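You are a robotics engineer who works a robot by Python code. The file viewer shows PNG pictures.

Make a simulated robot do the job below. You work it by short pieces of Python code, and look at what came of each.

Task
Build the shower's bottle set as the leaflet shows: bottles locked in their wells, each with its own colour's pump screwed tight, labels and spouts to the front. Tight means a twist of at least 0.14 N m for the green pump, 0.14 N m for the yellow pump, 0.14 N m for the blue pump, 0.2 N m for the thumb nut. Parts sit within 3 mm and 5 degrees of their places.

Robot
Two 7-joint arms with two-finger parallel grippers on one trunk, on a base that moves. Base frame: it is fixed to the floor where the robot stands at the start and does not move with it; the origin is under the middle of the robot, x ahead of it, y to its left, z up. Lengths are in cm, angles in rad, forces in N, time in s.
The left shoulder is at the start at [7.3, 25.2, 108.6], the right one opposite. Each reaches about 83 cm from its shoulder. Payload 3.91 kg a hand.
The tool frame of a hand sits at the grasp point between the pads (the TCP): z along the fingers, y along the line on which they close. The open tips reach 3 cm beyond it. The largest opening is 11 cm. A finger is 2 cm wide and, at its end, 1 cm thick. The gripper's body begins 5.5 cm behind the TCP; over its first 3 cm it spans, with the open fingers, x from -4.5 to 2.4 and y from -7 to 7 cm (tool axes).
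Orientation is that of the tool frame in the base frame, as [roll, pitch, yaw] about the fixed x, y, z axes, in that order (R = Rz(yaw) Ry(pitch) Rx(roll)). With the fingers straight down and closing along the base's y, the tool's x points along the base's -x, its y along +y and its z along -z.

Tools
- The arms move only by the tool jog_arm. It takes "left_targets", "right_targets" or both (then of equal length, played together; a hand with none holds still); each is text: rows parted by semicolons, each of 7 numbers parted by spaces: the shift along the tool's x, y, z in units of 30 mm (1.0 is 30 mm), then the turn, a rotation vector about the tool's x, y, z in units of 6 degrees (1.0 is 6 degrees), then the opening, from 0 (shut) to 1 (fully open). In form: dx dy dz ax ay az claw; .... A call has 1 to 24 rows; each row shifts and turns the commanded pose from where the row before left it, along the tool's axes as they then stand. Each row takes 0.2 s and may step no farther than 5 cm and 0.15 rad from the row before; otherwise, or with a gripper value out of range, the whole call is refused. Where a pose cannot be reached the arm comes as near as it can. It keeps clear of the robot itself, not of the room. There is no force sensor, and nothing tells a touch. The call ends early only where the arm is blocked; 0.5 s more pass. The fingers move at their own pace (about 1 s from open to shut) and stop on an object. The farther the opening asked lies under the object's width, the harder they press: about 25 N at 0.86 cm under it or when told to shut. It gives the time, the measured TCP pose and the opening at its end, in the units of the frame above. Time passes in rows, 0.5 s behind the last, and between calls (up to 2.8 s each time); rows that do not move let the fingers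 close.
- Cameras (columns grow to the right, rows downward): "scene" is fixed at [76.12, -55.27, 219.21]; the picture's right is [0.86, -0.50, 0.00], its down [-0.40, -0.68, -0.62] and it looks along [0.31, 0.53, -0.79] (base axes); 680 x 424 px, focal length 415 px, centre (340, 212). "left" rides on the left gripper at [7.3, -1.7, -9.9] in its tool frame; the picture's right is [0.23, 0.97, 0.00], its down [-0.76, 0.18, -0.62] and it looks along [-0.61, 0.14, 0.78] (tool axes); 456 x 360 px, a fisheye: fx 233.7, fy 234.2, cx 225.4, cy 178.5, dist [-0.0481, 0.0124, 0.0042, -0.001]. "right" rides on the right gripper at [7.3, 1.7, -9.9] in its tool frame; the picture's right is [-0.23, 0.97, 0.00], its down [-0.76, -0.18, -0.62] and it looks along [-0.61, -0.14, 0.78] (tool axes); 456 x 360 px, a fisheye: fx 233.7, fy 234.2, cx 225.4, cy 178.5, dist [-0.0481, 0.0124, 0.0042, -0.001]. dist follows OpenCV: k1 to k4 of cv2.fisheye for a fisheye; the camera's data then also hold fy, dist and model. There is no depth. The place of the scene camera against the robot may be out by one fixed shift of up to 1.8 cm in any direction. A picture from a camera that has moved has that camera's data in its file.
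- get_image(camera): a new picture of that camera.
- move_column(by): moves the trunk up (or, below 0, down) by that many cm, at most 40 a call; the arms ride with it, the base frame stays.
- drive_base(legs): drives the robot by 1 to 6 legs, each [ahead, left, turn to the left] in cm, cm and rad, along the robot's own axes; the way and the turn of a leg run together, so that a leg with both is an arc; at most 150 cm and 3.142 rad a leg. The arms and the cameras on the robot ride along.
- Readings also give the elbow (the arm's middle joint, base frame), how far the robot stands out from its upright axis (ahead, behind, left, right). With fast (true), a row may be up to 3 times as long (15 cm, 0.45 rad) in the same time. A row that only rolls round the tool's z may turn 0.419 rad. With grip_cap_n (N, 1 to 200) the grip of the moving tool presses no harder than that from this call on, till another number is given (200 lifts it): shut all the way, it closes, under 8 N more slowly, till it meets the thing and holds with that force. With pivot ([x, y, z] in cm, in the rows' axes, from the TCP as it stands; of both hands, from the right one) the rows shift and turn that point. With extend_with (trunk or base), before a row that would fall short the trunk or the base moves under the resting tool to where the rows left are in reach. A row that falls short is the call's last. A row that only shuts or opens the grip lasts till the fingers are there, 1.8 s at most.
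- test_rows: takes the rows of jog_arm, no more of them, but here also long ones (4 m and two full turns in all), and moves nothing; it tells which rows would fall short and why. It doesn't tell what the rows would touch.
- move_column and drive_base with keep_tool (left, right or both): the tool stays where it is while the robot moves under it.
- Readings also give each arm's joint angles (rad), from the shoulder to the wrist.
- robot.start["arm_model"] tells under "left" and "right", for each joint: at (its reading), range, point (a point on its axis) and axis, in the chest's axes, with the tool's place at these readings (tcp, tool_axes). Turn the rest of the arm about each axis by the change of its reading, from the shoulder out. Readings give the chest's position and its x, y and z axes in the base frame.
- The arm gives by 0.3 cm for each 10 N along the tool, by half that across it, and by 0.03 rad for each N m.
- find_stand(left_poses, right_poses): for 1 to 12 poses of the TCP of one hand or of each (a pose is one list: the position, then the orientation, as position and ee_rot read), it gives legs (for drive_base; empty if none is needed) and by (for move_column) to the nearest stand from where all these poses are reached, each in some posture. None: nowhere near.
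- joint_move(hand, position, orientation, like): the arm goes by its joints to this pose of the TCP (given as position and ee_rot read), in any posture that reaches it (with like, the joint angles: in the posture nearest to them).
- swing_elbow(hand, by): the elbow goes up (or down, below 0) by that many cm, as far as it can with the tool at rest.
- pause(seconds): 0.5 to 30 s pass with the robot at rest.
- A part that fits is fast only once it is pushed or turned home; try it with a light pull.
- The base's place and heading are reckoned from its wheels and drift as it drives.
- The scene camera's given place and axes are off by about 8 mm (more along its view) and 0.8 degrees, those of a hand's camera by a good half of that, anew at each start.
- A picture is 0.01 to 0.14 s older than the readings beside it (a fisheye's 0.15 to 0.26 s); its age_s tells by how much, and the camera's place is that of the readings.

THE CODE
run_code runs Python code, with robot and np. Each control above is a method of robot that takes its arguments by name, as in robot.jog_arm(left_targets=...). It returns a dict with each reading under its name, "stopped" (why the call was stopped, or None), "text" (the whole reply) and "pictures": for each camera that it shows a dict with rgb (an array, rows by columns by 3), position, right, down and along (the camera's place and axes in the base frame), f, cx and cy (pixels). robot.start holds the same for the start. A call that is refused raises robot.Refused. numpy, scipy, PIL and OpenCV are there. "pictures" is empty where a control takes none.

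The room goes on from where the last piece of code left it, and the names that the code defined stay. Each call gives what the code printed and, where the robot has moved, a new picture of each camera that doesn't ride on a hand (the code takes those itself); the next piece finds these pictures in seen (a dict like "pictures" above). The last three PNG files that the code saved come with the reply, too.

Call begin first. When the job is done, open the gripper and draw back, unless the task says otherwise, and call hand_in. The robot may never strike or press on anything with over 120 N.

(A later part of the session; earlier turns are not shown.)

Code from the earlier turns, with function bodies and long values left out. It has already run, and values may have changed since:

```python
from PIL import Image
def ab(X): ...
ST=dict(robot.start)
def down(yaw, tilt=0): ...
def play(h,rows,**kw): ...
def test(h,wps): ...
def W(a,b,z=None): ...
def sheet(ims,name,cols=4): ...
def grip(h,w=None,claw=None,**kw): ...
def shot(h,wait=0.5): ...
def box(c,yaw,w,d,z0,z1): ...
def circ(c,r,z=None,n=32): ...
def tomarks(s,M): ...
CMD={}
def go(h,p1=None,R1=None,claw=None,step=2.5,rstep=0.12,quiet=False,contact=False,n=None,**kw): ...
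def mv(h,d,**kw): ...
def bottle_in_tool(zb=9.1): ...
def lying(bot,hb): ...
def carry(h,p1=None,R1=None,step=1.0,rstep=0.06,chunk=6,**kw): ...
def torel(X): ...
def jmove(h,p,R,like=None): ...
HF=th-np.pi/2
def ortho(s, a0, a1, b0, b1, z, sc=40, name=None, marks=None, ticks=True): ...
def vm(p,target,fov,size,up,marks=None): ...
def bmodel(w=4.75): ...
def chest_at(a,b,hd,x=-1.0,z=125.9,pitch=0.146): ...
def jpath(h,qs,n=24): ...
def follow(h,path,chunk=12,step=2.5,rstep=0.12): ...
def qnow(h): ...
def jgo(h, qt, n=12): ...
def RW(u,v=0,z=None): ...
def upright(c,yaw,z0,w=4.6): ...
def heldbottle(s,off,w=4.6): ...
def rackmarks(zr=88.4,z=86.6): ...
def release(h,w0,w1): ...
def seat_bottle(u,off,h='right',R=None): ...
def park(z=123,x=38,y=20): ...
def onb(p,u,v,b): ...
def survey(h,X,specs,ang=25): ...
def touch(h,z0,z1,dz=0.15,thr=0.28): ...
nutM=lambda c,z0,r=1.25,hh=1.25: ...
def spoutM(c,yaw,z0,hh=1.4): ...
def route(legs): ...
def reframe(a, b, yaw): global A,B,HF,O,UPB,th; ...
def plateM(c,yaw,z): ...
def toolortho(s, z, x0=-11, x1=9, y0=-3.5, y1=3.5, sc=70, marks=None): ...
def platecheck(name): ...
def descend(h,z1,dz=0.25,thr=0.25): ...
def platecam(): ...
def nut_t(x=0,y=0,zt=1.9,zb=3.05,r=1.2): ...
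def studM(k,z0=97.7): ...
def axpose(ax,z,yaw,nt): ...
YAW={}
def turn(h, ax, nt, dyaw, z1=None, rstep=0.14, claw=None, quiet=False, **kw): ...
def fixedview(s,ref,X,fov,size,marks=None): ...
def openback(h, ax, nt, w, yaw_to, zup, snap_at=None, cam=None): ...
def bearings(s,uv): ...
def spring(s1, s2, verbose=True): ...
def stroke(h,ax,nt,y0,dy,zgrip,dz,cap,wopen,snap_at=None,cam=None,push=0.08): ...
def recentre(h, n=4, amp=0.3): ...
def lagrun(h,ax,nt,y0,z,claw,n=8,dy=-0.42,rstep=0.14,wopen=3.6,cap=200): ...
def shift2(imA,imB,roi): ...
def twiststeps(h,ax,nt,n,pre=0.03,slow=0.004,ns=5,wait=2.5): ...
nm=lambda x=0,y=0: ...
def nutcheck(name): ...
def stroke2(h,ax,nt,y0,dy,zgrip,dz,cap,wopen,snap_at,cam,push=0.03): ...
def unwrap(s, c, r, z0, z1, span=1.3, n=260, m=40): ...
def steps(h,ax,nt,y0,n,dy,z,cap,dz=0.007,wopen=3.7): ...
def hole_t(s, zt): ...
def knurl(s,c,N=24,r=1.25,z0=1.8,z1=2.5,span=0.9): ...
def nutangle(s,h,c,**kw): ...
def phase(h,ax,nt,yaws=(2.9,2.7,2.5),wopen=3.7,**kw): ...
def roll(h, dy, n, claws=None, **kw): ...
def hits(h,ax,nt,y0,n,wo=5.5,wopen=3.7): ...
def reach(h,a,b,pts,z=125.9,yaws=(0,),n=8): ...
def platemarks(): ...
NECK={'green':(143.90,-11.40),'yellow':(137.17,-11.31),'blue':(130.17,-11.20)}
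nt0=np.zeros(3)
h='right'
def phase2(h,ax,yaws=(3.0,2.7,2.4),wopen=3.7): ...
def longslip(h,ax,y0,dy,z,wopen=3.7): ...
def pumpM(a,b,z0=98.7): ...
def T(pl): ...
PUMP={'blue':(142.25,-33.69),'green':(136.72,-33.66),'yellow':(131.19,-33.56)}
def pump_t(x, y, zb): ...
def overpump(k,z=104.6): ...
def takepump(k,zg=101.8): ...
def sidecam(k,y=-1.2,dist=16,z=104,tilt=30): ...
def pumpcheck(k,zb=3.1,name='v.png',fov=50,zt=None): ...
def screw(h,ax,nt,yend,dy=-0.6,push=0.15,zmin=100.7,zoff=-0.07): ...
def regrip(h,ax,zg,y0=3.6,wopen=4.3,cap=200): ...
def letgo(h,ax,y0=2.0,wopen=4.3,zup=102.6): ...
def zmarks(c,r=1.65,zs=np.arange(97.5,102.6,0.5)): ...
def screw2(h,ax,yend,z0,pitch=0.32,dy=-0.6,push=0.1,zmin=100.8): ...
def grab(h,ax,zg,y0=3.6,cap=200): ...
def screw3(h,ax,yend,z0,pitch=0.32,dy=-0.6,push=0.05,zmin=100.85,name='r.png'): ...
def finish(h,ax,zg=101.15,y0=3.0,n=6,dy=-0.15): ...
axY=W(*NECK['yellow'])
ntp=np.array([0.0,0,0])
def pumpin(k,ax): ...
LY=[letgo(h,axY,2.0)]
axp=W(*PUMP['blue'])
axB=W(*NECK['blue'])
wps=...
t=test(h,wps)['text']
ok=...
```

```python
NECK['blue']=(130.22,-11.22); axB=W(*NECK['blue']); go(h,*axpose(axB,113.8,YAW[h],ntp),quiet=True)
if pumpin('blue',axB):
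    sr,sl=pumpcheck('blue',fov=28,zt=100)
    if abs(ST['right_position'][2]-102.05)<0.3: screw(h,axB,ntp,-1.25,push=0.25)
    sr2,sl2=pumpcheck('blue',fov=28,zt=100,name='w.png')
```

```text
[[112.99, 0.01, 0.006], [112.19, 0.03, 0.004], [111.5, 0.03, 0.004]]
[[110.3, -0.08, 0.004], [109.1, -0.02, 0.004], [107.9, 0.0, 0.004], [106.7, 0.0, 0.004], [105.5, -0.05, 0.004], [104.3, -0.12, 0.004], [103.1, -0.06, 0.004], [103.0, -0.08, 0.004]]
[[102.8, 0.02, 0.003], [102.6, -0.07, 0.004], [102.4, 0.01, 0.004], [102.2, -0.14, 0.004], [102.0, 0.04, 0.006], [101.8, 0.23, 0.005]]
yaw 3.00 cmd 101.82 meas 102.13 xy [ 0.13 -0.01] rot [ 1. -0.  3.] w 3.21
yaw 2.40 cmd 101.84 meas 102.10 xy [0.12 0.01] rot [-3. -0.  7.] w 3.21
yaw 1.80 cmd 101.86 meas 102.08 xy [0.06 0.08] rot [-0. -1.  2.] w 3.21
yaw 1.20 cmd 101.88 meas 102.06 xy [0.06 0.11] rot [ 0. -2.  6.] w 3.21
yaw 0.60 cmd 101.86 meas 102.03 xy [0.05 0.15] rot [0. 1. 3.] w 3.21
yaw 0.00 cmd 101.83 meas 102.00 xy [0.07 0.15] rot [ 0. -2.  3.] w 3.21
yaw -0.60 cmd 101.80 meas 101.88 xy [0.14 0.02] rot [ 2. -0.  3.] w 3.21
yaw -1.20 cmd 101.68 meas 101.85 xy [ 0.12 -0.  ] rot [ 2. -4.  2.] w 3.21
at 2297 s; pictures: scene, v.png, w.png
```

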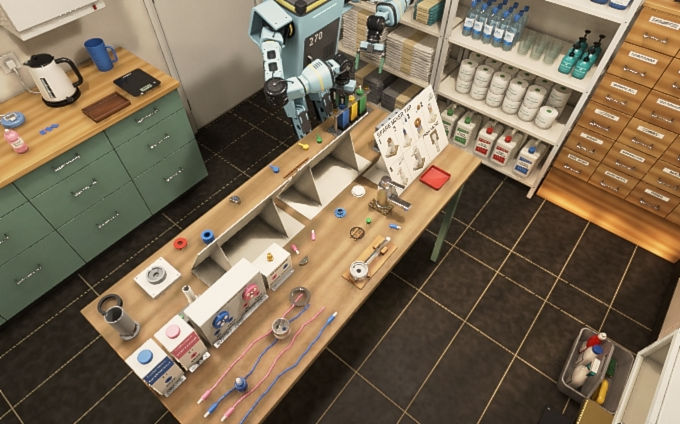

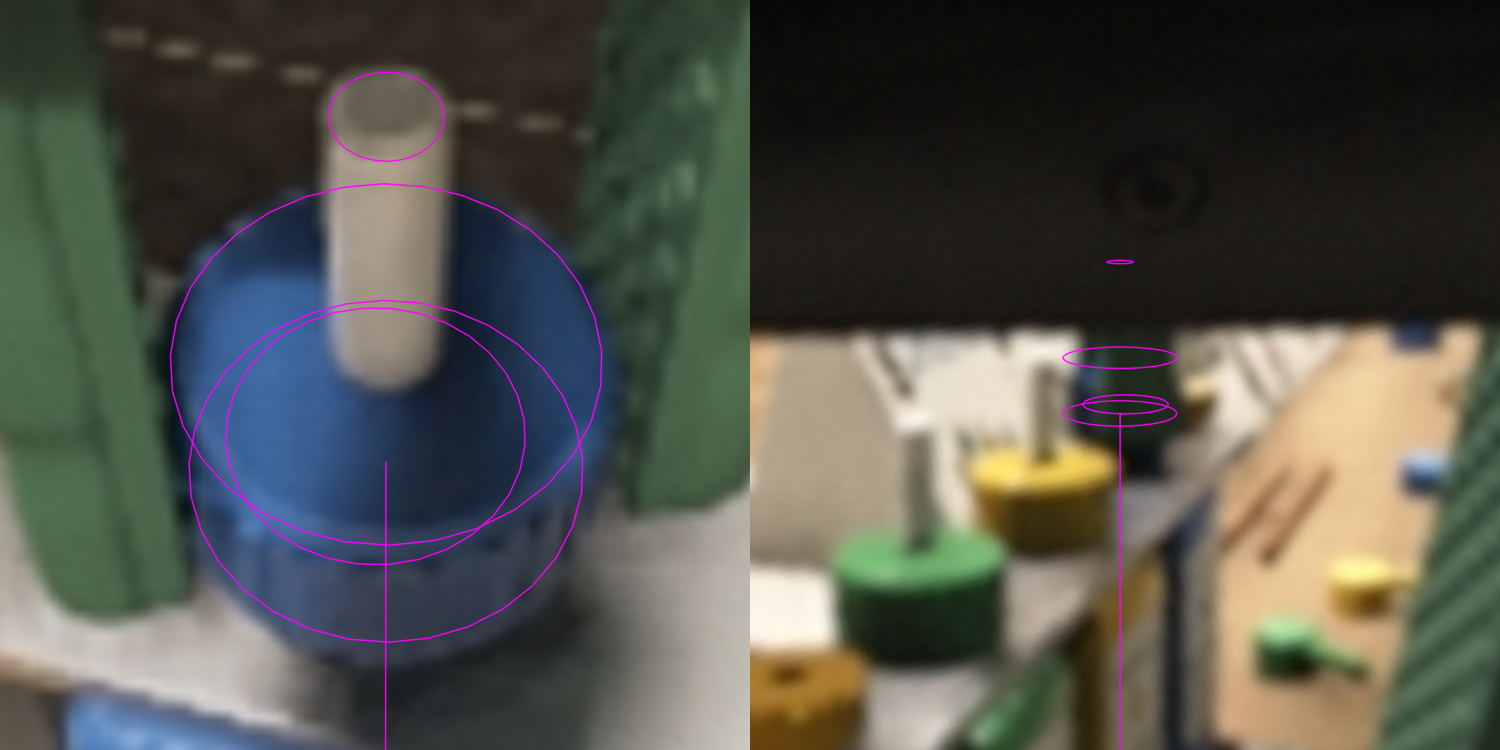

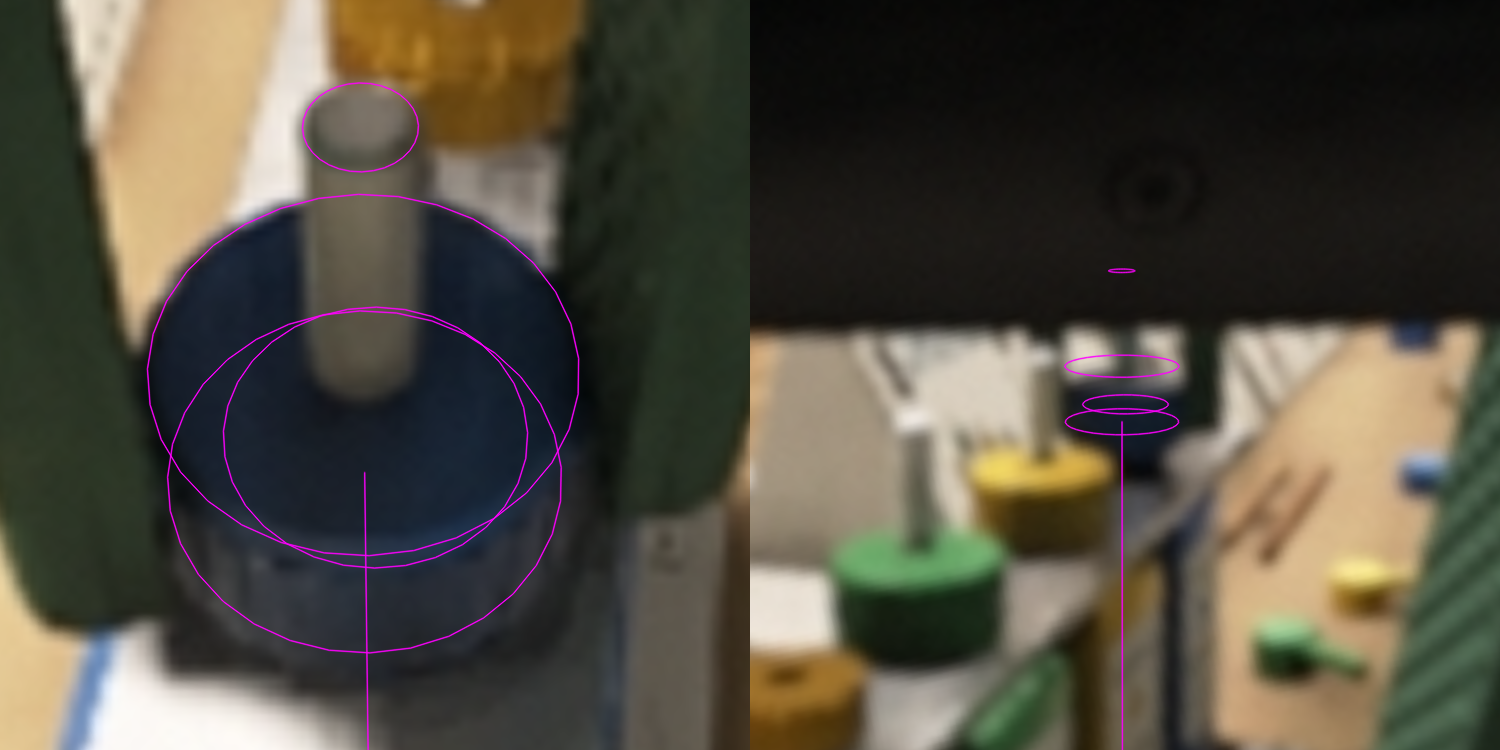

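```python
axB=axB+np.array([0.05,0.03])
LB=[letgo(h,axB,2.0)]
for zg in (101.8,101.57):
    grab(h,axB,zg); screw2(h,axB,-1.25,zg); LB.append(letgo(h,axB,2.0))
grab(h,axB,101.35); screw3(h,axB,-1.25,101.35); LB.append(letgo(h,axB,2.0))
sheet([fixedview(s,LB[0],np.r_[axB,99.5],14,380,zmarks(axB)) for s in LB],'v.png',4)
```

```text
offset [ 0.09 -0.02 -0.07] sd [0.03 0.01 0.02] rot [ 0.003 -0.006 -0.003]
grab w 3.16 z 101.73
yaw 3.00 cmd 101.67 meas 101.71 xy [0.03 0.12] rot [ 1.  1. -1.] w 3.16
yaw 2.40 cmd 101.64 meas 101.65 xy [0.01 0.1 ] rot [2. 6. 1.] w 3.16
yaw 1.80 cmd 101.61 meas 101.62 xy [0.   0.09] rot [ 3.  4. -2.] w 3.16
yaw 1.20 cmd 101.58 meas 101.58 xy [0.02 0.05] rot [ 1.  3. -4.] w 3.16
yaw 0.60 cmd 101.55 meas 101.54 xy [0.03 0.03] rot [ 4.  3. -1.] w 3.16
yaw 0.00 cmd 101.52 meas 101.54 xy [-0.13 -0.01] rot [ 7.  0. -5.] w 3.16
yaw -0.60 cmd 101.49 meas 101.52 xy [-0.13  0.02] rot [-1.  3. -3.] w 3.16
yaw -1.20 cmd 101.46 meas 101.49 xy [-0.12  0.02] rot [2. 5. 1.] w 3.16
offset [-0.06 -0.06 -0.14] sd [0.02 0.05 0.06] rot [-0.002  0.    -0.002]
grab w 3.16 z 101.55
yaw 3.00 cmd 101.44 meas 101.52 xy [ 0.07 -0.01] rot [-0.  4. -3.] w 3.18
yaw 2.40 cmd 101.41 meas 101.50 xy [0.06 0.01] rot [ 0.  5. -3.] w 3.18
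yaw 1.80 cmd 101.38 meas 101.40 xy [0.02 0.13] rot [ 0.  5. -1.] w 3.18
yaw 1.20 cmd 101.35 meas 101.37 xy [0.03 0.18] rot [ 1.  1. -1.] w 3.18
yaw 0.60 cmd 101.32 meas 101.57 xy [0.23 0.26] rot [2. 6. 0.] w 3.18
yaw 0.00 cmd 101.29 meas 101.53 xy [0.2  0.27] rot [1. 1. 0.] w 3.18
yaw -0.60 cmd 101.26 meas 101.30 xy [0.07 0.26] rot [-2.  0. -6.] w 3.18
yaw -1.20 cmd 101.23 meas 101.27 xy [0.08 0.21] rot [-1.  0. -2.] w 3.18
offset [-0.02  0.05 -0.14] sd [0.03 0.05 0.02] rot [ 0.002 -0.    -0.006]
grab w 3.2 z 101.3
yaw 3.00 cmd 101.27 meas 101.23 xy [ 0.02 -0.03] rot [ 2.  1. -4.] w 3.18
yaw 2.40 cmd 101.24 meas 101.21 xy [ 0.01 -0.06] rot [2. 2. 0.] w 3.18
yaw 1.80 cmd 101.21 meas 101.18 xy [-0.02 -0.02] rot [1. 3. 3.] w 3.18
yaw 1.20 cmd 101.18 meas 101.23 xy [ 0.02 -0.07] rot [ 2.  7. -5.] w 3.18
yaw 0.60 cmd 101.15 meas 101.24 xy [ 0.06 -0.01] rot [-1.  2. -1.] w 3.18
yaw 0.00 cmd 101.12 meas 101.20 xy [0.04 0.01] rot [-5.  2. -2.] w 3.18
yaw -0.60 cmd 101.09 meas 101.09 xy [-0.03  0.09] rot [-3.  2.  4.] w 3.18
yaw -1.20 cmd 101.06 meas 101.14 xy [-0.12  0.04] rot [1. 5. 6.] w 3.23
slipping
at 2377 s; pictures: scene, r.png, v.png
```

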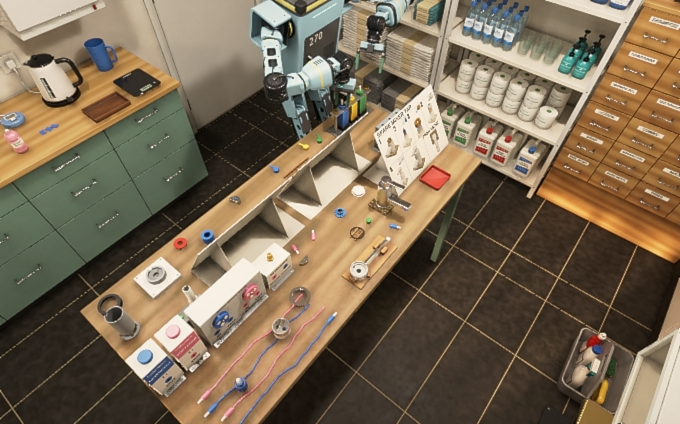

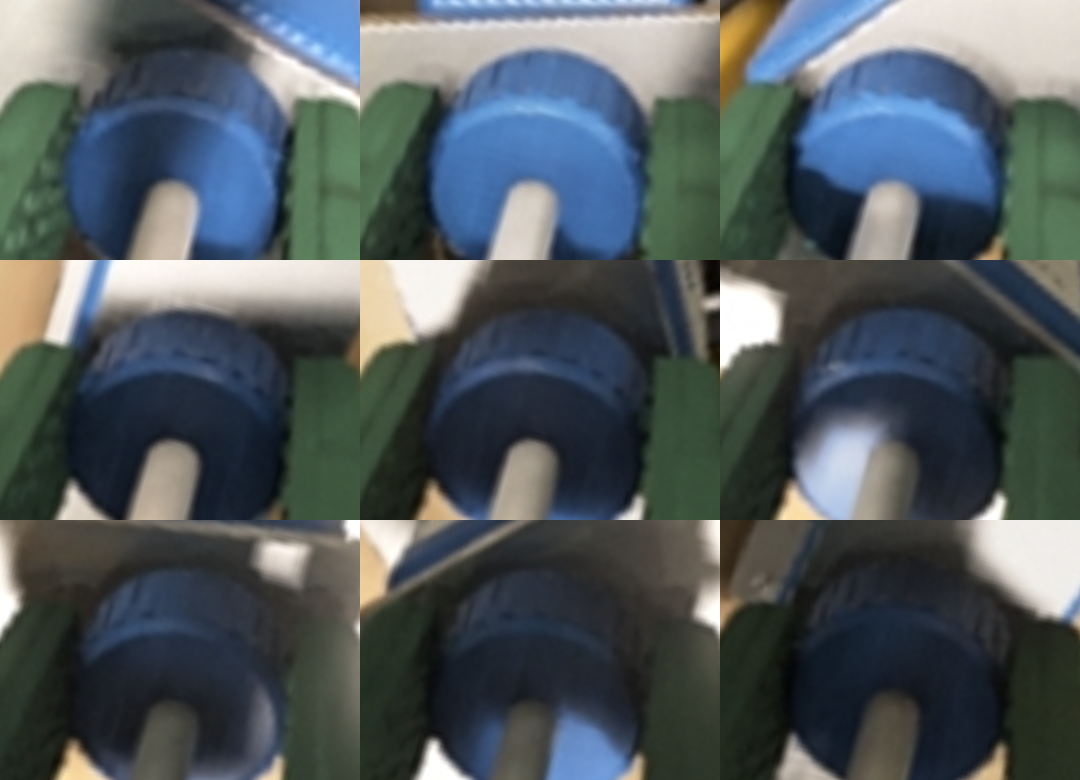

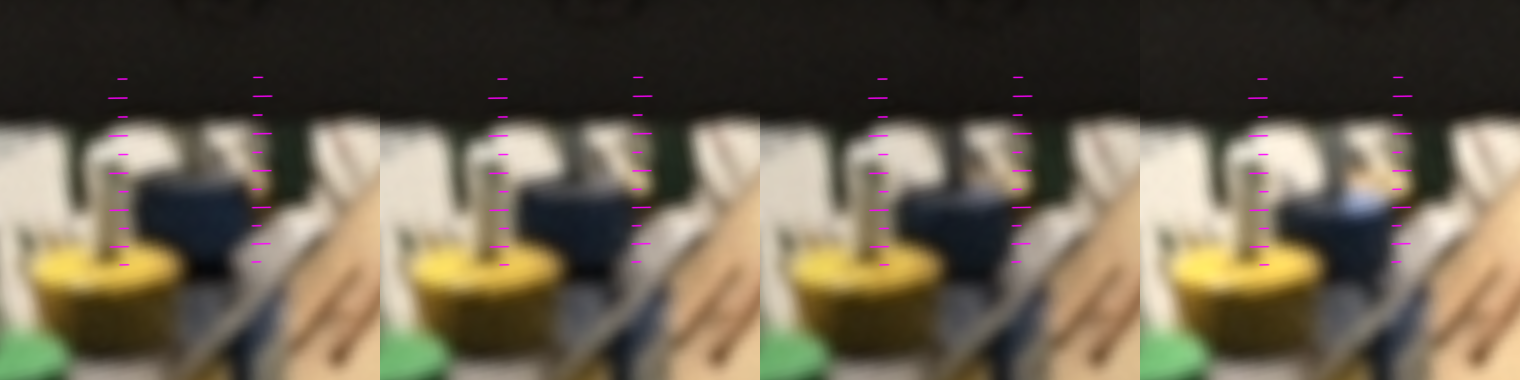

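```python
finish(h,axB)
LB.append(letgo(h,axB,2.0))
go(h,CMD[h][0]+[0,0,9],step=1.5,claw=4.3/11); grip(h,claw=1)
X=W(137.1,-11.3,101.5)
S3=survey(h,X,[(HF+3.0,0.0,22),(HF+1.57,0.1,24),(HF+0.0,0.0,22),(HF-1.2,0.0,23)],ang=28)
def stemM(): return [circ(W(*NECK[k],102.15),0.38) for k in NECK]
ims=[ortho(s,127,147,-14,-8.5,102.15,56,None,stemM()) for s in S3]
if ims: sheet(ims,'o.png',1)
```

```text
offset [ 0.01 -0.03 -0.17] sd [0.07 0.02 0.01] rot [-0.001  0.001 -0.005]
free lag [4, -2] lag [15, 9, 18, 8, 5, 18] w [3.18, 3.19, 3.2, 3.2, 3.19, 3.19, 3.2]
pull 0.3: rose -0.02 w 3.19
right at [159.6   83.1  111.82] err [-0.03  0.06  0.22] rot [-0.001 -0.005 -0.001] w 4.26
right width 11.01
[[136.8, -14.3, 111.0], [132.1, -11.3, 112.3], [136.9, -8.3, 111.0], [140.3, -10.0, 111.9]]
at 2407 s; pictures: scene, r.png, o.png
```

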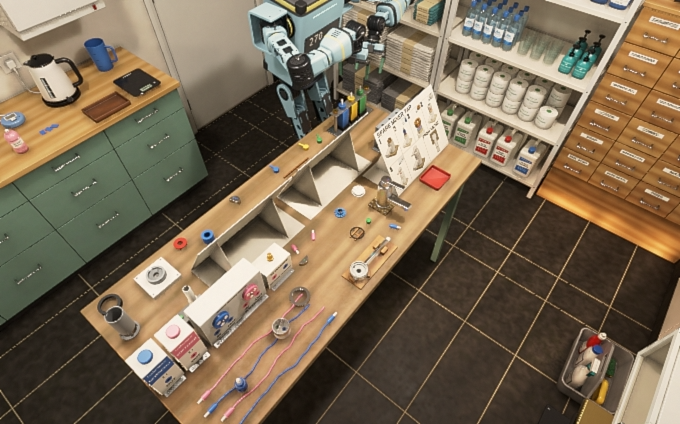

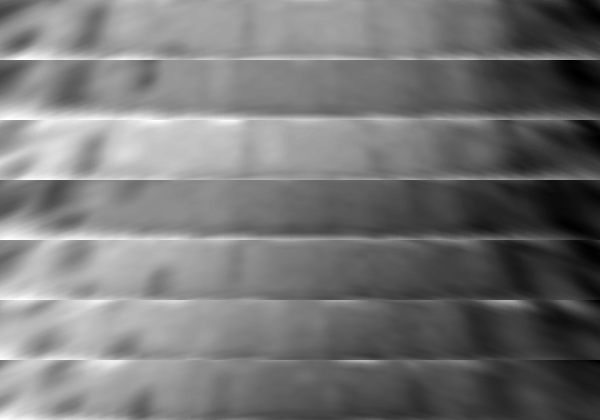

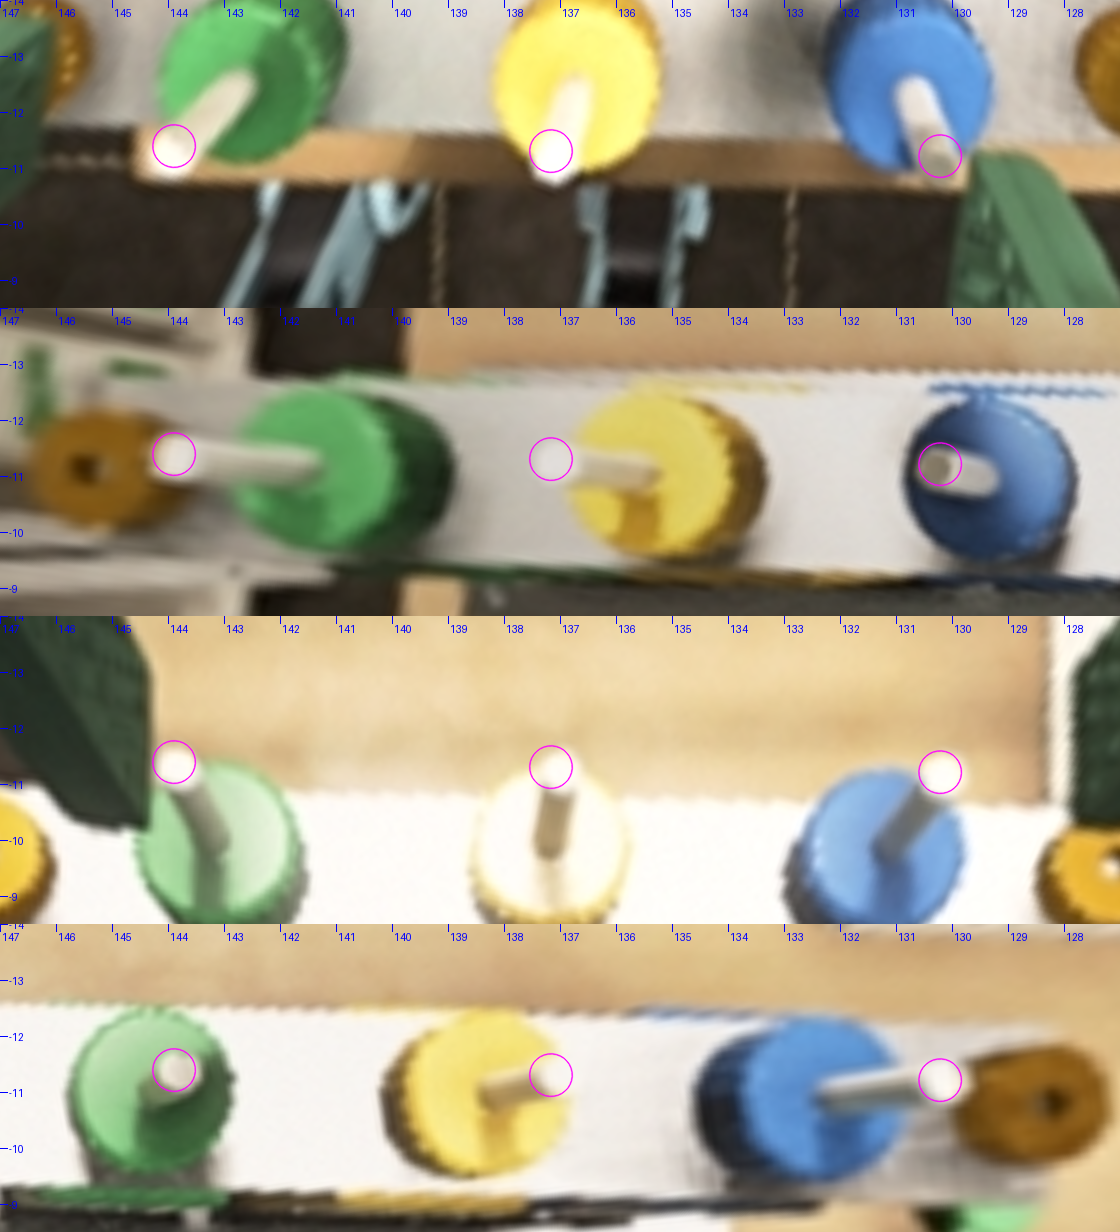

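```python
STEM={'green':(143.90,-11.36),'yellow':(137.13,-11.26),'blue':(130.22,-11.17)}; ZST=102.22
wps=[(W(113,-5,112),down(HF)),(W(111,-4,99),down(HF))]
print(test(h,wps)['text'])
go(h,*wps[0],rstep=0.14)
X=W(111.5,-8,87)
S4=survey(h,X,[(HF,0.0,23),(HF+0.9,0.0,23),(HF-0.8,0.0,23)],ang=25)
ims=[ortho(s,103,123,-13,-2,87.6,45,None) for s in S4]
if ims: sheet(ims,'o.png',1)
```

```text
every row is in reach
right at [141.38  84.76 112.03] err [0.03 0.04 0.03] rot [-0.004 -0.     0.006] w 11.01
[[111.4, -5.6, 97.9], [109.6, -6.6, 97.9], [113.2, -6.3, 97.9]]
at 2418 s; pictures: scene, o.png
```

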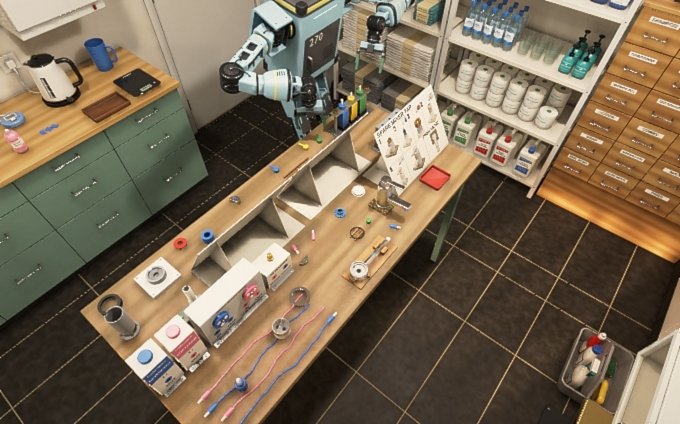

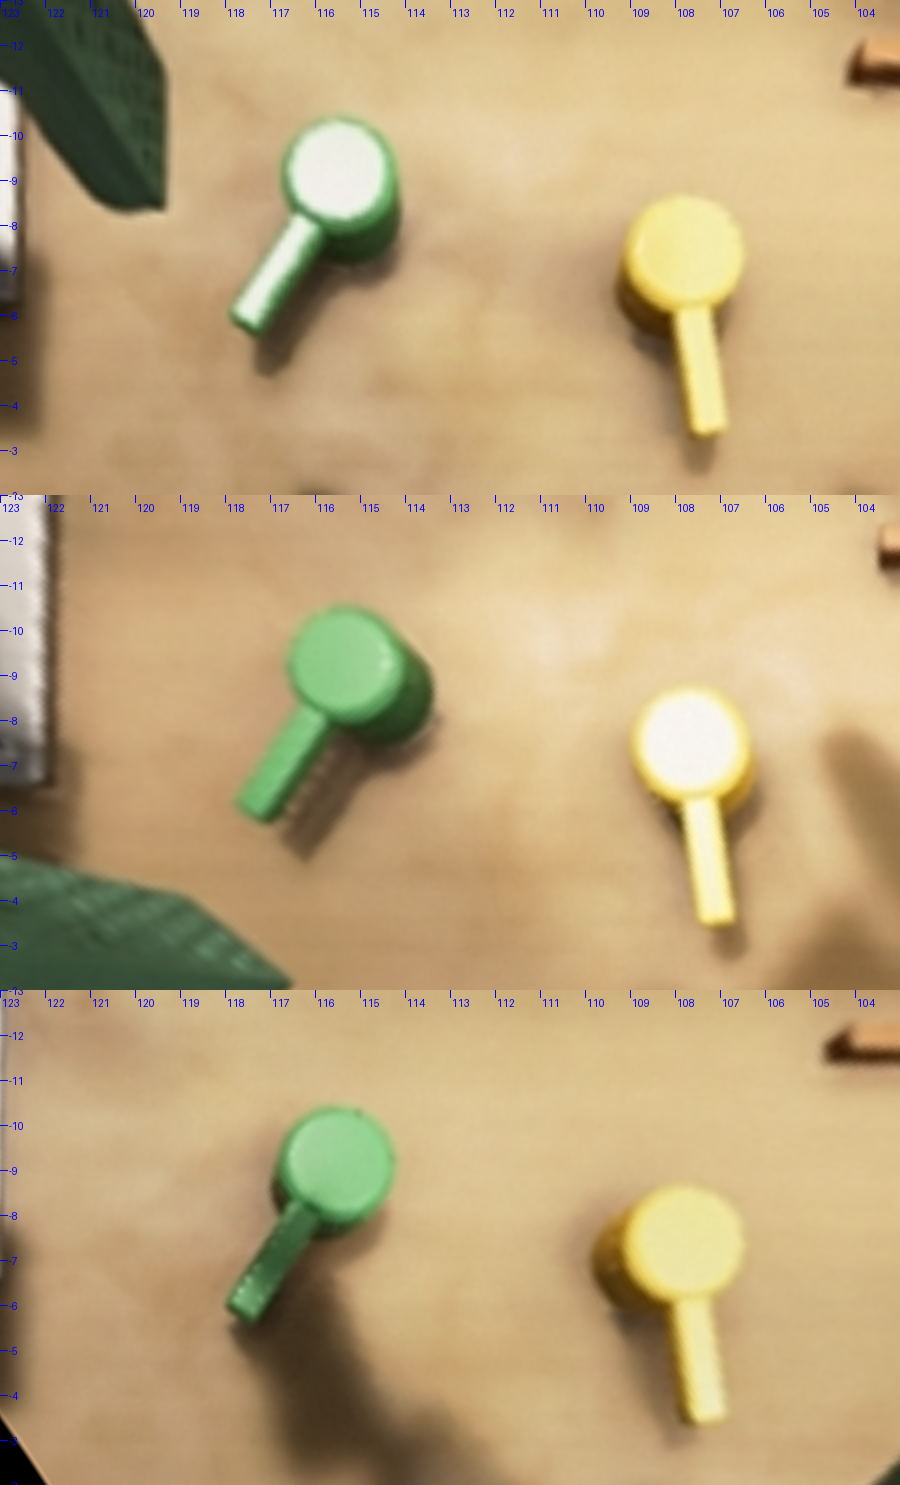

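```python
SP={'green':(115.44,-9.21,0.56),'yellow':(107.73,-7.42,-0.123)}
def spout_t(x,y,zb,ang=0,hh=1.4):
    u=np.array([np.cos(ang),np.sin(ang),0]); n=np.array([-u[1],u[0],0]); top=np.array([x,y,zb-hh+0.15])
    return [circ((x,y,zb),1.3),circ((x,y,zb-hh),1.3),np.array([top+1.3*u+0.4*n,top+4.1*u+0.4*n,top+4.1*u-0.4*n,top+1.3*u-0.4*n])]
def overspout(k,z=91.8):
    a,b,ph=SP[k]; c=W(a,b); YAW[h]=HF-ph
    wps=[axpose(c,98,YAW[h],nt0),axpose(c,89.25,YAW[h],nt0),axpose(c,110,YAW[h],nt0)]
    t=test(h,wps)['text']; print(t)
    if 'every row' not in t: return
    go(h,*wps[0],claw=4.2/11); recentre(h,4)
    go(h,*axpose(c,z,YAW[h],nt0),step=1.0); s=shot(h)
    p=s['Rt'].T@(np.r_[c,86.2]-s['t']); print(p.round(2))
    Image.fromarray(toolortho(s,p[2]-1.4,-3,6,-3,3,110,spout_t(*p)+[np.array([0,0,p[2]-1.4])])).save('v.png')
overspout('yellow')
```

```text
every row is in reach
right at [137.02  81.06  98.11] err [0.17 0.   0.11] rot [ 0.002 -0.002  0.004] w 4.15
offset [-0.03 -0.11 -0.08] sd [0.03 0.02 0.04] rot [ 0.002 -0.     0.001]
right at [137.    81.21  91.99] err [0.15 0.15 0.19] rot [-0.004  0.002  0.   ] w 4.15
[-0.06 -0.03  5.75]
at 2425 s; pictures: scene, v.png
```

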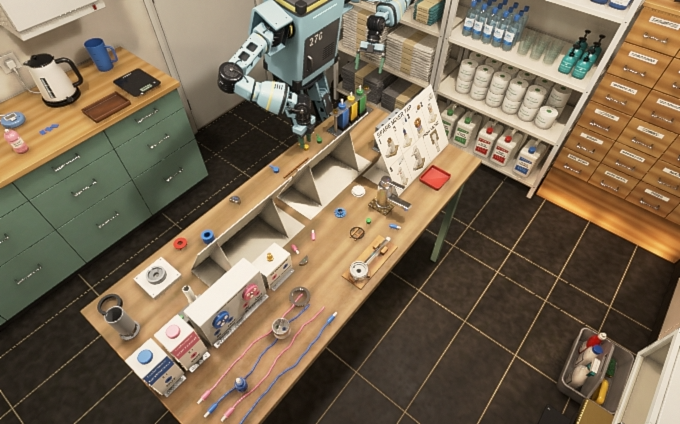

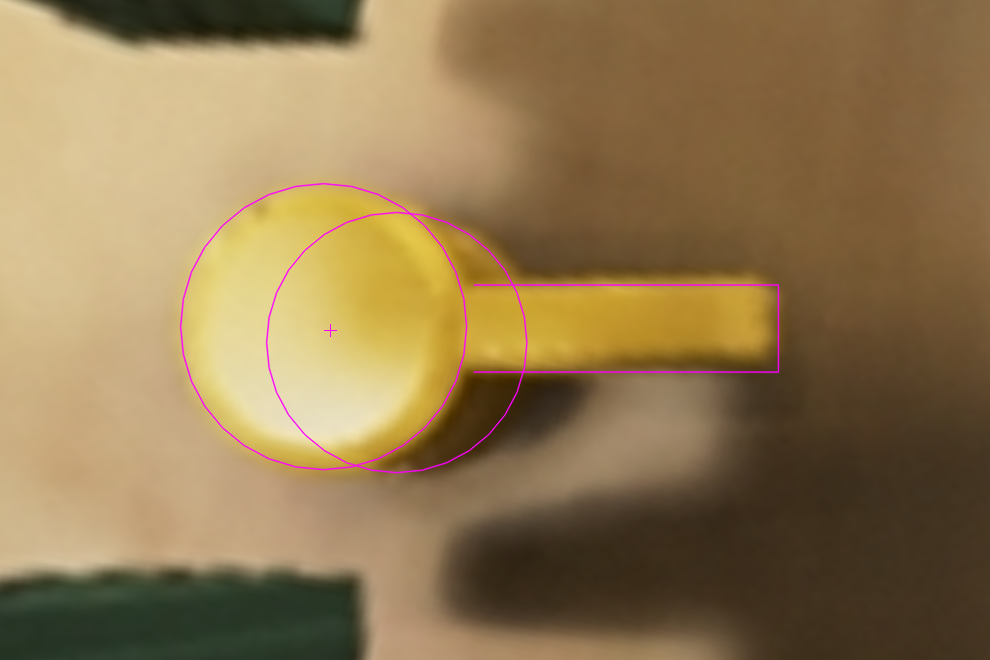

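```python
def takespout(k,zg=89.3):
    a,b,ph=SP[k]; c=W(a,b)
    go(h,*axpose(c,zg,YAW[h],nt0),step=0.8)
    play(h,[[0,0,0,0,0,0,3.3/11],[0,0,0,0,0,0,2.9/11]]); grip(h,claw=0,grip_cap_n=200); s1=shot(h); zb=s1['t'][2]-86.2; print('zb',round(zb,2))
    ok=carry(h,np.r_[c,zg+3.0],step=0.6); s2=shot(h)
    sheet([toolortho(s,1.7,-3,6,-2.2,2.2,110,spout_t(0,0,3.1)+[np.array([0,0,1.7])]) for s in (s1,s2)],'v.png',1); return ok
takespout('yellow')
```

```text
right at [136.78  81.1   89.42] err [-0.07  0.04  0.12] rot [-0.004  0.002  0.   ] w 4.15
right width 2.47
zb 3.19
right at [136.8   81.14  92.25] err [-0.05  0.08 -0.05] rot [-0.004  0.003  0.   ] w 2.47
at 2430 s; pictures: scene, v.png
```

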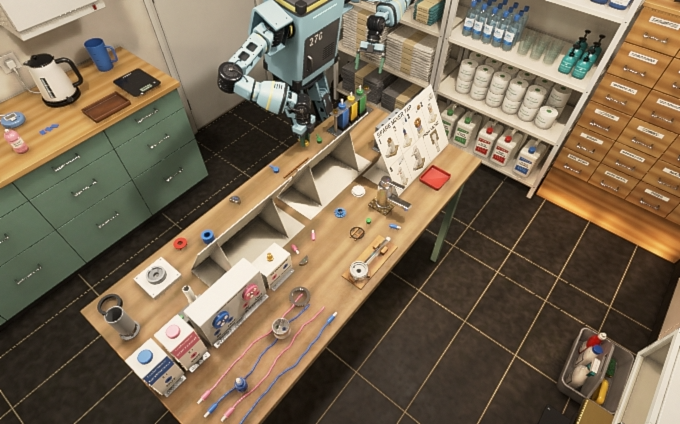

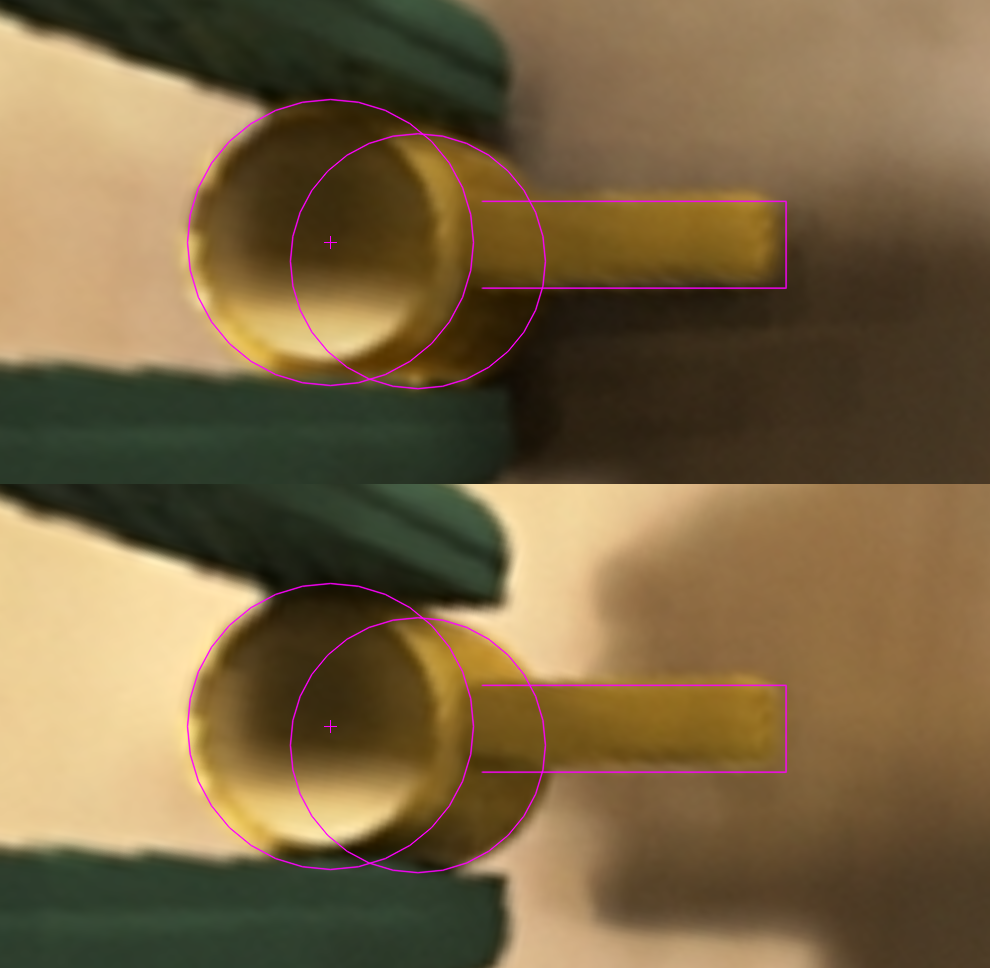

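```python
ok=carry(h,np.r_[W(*SP['yellow'][:2]),109],step=1.2,chunk=8)
YAW[h]=HF-0.033; cY=W(*STEM['yellow'])
ok=ok and carry(h,*axpose(cY,109,YAW[h],nt0),step=1.5,chunk=10)
pl,Rl=sidecam('yellow',y=-1.2,dist=18,z=107.5); t=test('left',[(pl,Rl)])['text']; print(ab(pl),t)
if 'every row' in t: go('left',pl,Rl)
recentre(h,4); go(h,*axpose(cY,106.2,YAW[h],nt0),step=0.8)
def spoutcheck(k,name='v.png',zb=3.15,fov=26):
    sr=shot('right'); sl=shot('left',0); c=W(*STEM[k]); M=[circ(c,0.38,ZST),circ(c,1.65,99.6)]+tomarks(sr,spout_t(0,0,zb,-0.02))
    sheet([vm(sr,np.r_[c,102.5],fov*1.3,750,(0,0,1),M),vm(sl,np.r_[c,102.5],fov,750,(0,0,1),M)],name,2); print('tool - stem',(ab(sr['t'])-[*STEM[k],0]).round(2)); return sr,sl
sr,sl=spoutcheck('yellow')
Image.fromarray(vm(sl,sr['t']+[0,0,3],70,800,(0,0,1),tomarks(sr,box((-1.05,0),0,14,6.9,-8.5,-5.5)))).save('w.png')
```

```text
right at [137.05  81.25 108.84] err [ 0.2   0.19 -0.16] rot [-0.003  0.002  0.   ] w 2.47
right at [166.22  84.69 108.89] err [-0.06 -0.01 -0.11] rot [-0.    -0.003  0.   ] w 2.47
[153.947  -4.788 107.5  ] every row is in reach
left at [181.13  95.27 107.37] err [ 0.19  0.09 -0.13] rot [0.003 0.003 0.001] w 11.0
offset [-0.   -0.1  -0.06] sd [0.05 0.02 0.08] rot [ 0.001 -0.002  0.   ]
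right at [166.14  84.74 106.3 ] err [-0.14  0.04  0.1 ] rot [-0.    -0.003  0.   ] w 2.47
tool - stem [ -0.15   0.05 106.27]
at 2443 s; pictures: scene, v.png, w.png
```

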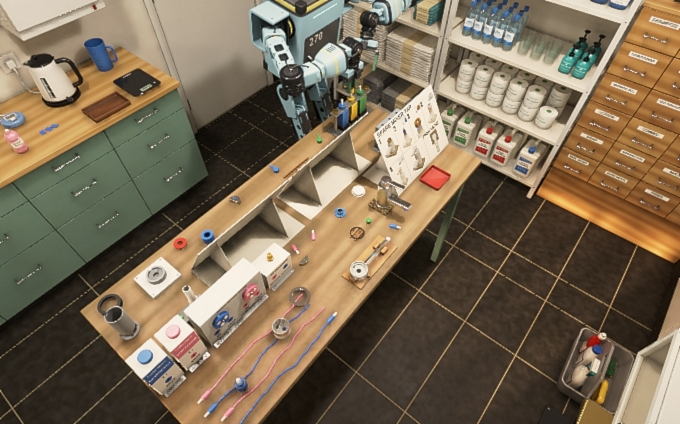

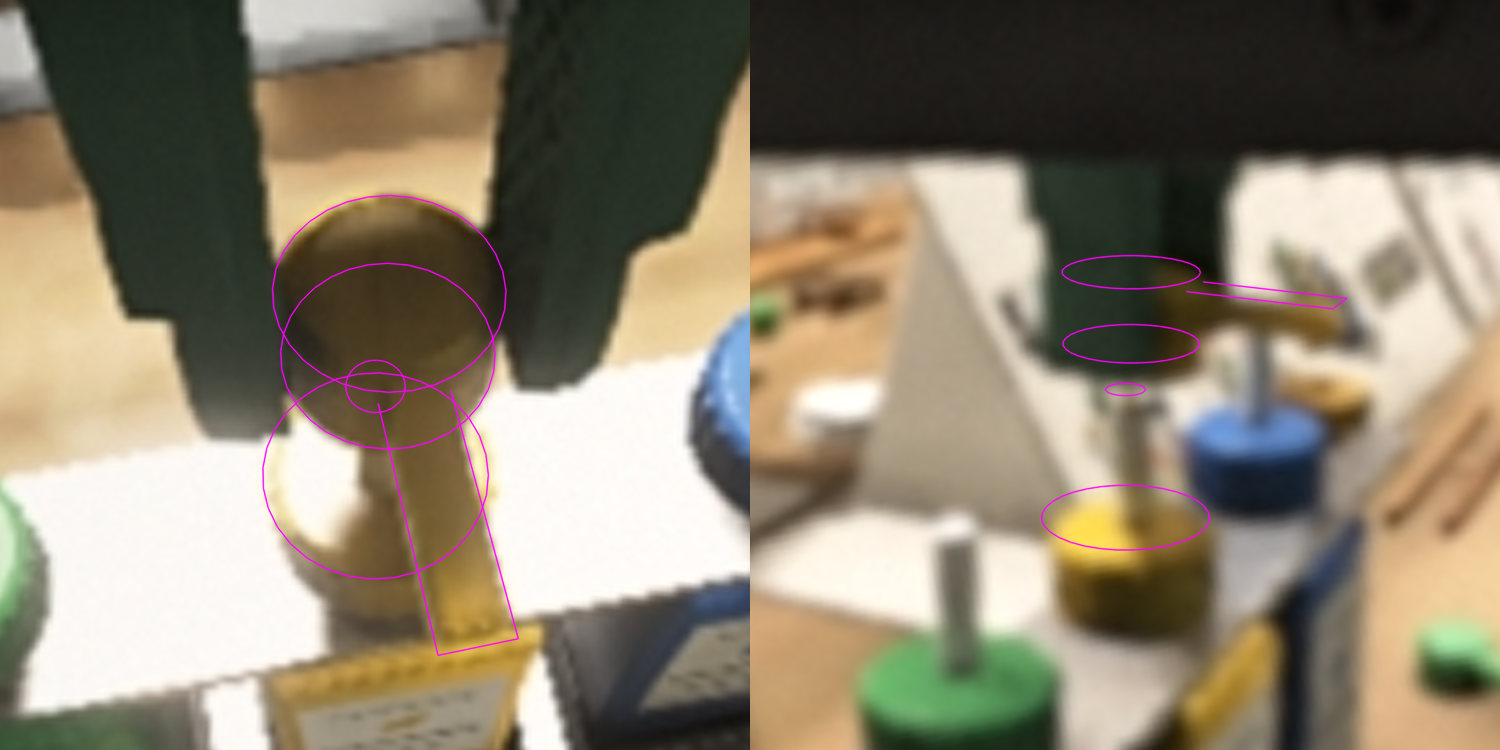

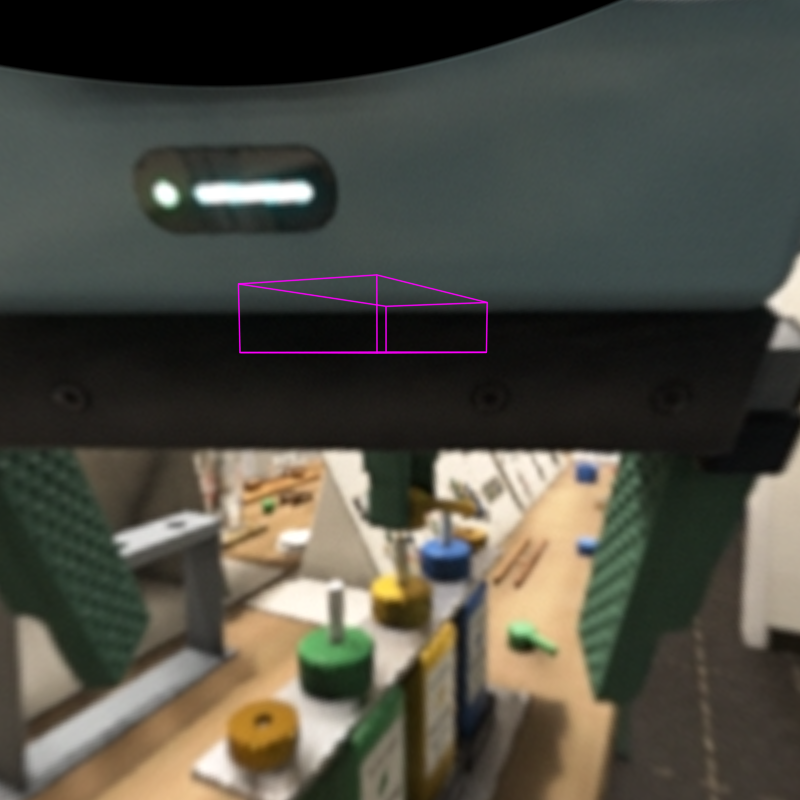

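```python
o=descend(h,104.0,dz=0.15,thr=0.2)
sr,sl=spoutcheck('yellow')
```

```text
[[106.08, 0.06, 0.002], [105.93, 0.05, 0.002], [105.78, 0.03, 0.002], [105.63, 0.0, 0.002], [105.48, 0.04, 0.002], [105.33, 0.18, 0.002], [105.18, 0.2, 0.004]]
tool - stem [ -0.08   0.07 105.32]
at 2447 s; pictures: scene, v.png
```

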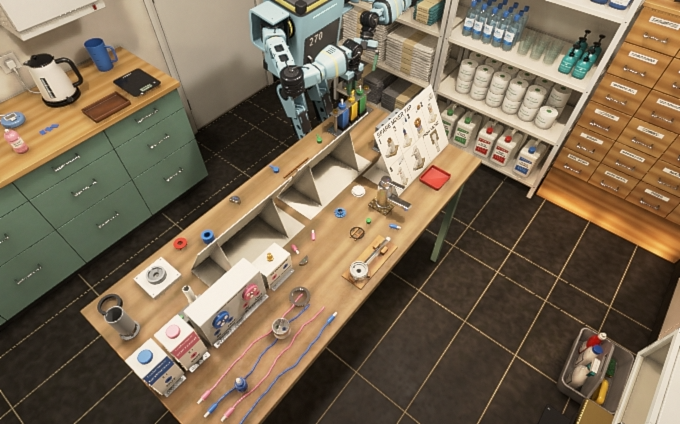

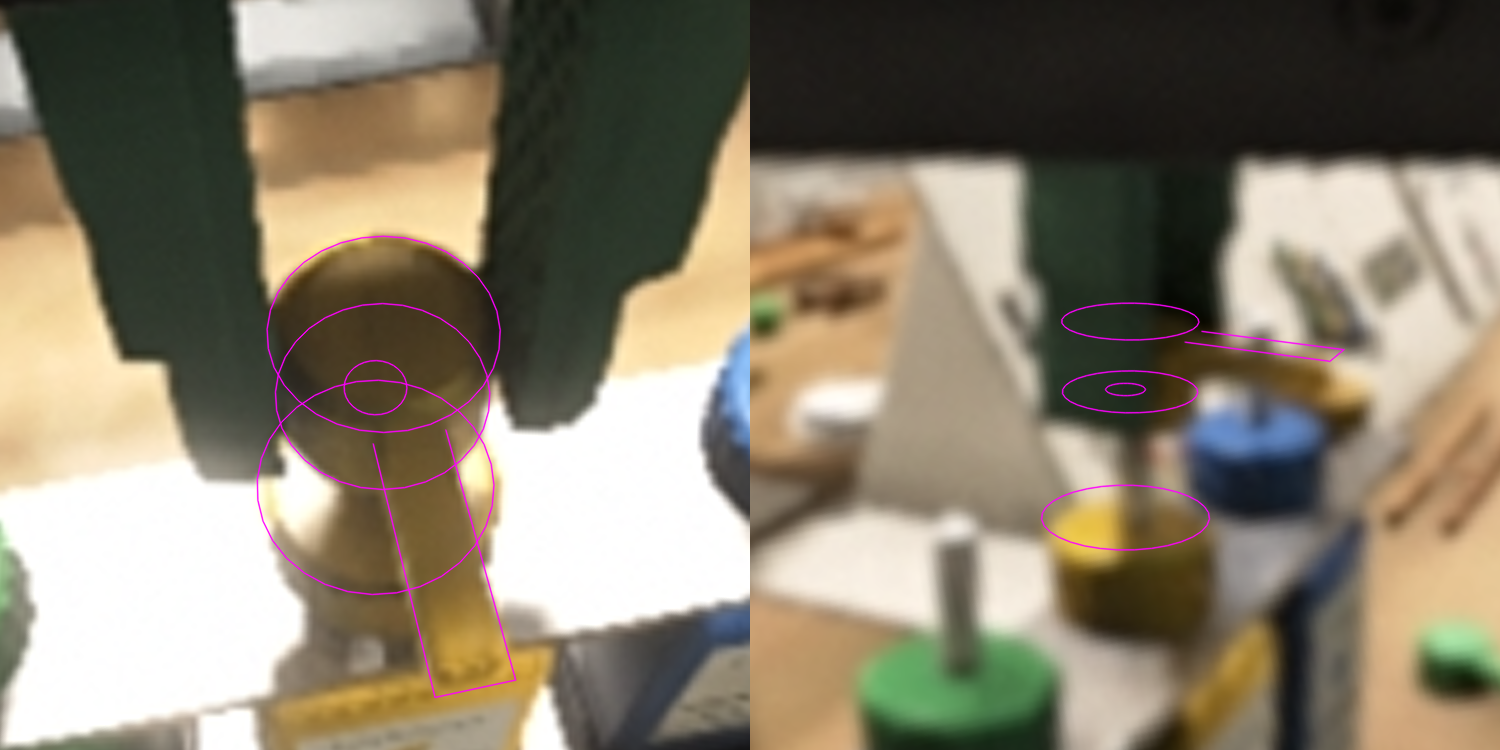

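```python
def pushon(h,z1,dz=0.1,emax=0.4):
    p=CMD[h][0].copy(); out=[]
    while p[2]>z1+1e-6:
        p[2]=max(z1,p[2]-dz); go(h,p,contact=True,quiet=True,step=0.5); s=shot(h,0); e=s['t']-p
        out.append([round(p[2],2),round(s['t'][2],2),round(e[2],2),ST[h+'_grip_width']])
        if e[2]>emax: break
    print(np.array(out).tolist()); return out
o=pushon(h,104.0,emax=0.4)
sr,sl=spoutcheck('yellow')
Image.fromarray(toolortho(sr,1.7,-3,6,-2.2,2.2,110,spout_t(0,0,3.1)+[np.array([0,0,1.7])])).save('w.png')
```

```text
[[105.08, 105.2, 0.12, 2.47], [104.98, 105.21, 0.23, 2.47], [104.88, 105.18, 0.3, 2.47], [104.78, 105.03, 0.25, 2.47], [104.68, 105.01, 0.33, 2.47], [104.58, 104.99, 0.42, 2.47]]
tool - stem [ -0.06   0.1  104.99]
at 2450 s; pictures: scene, v.png, w.png
```

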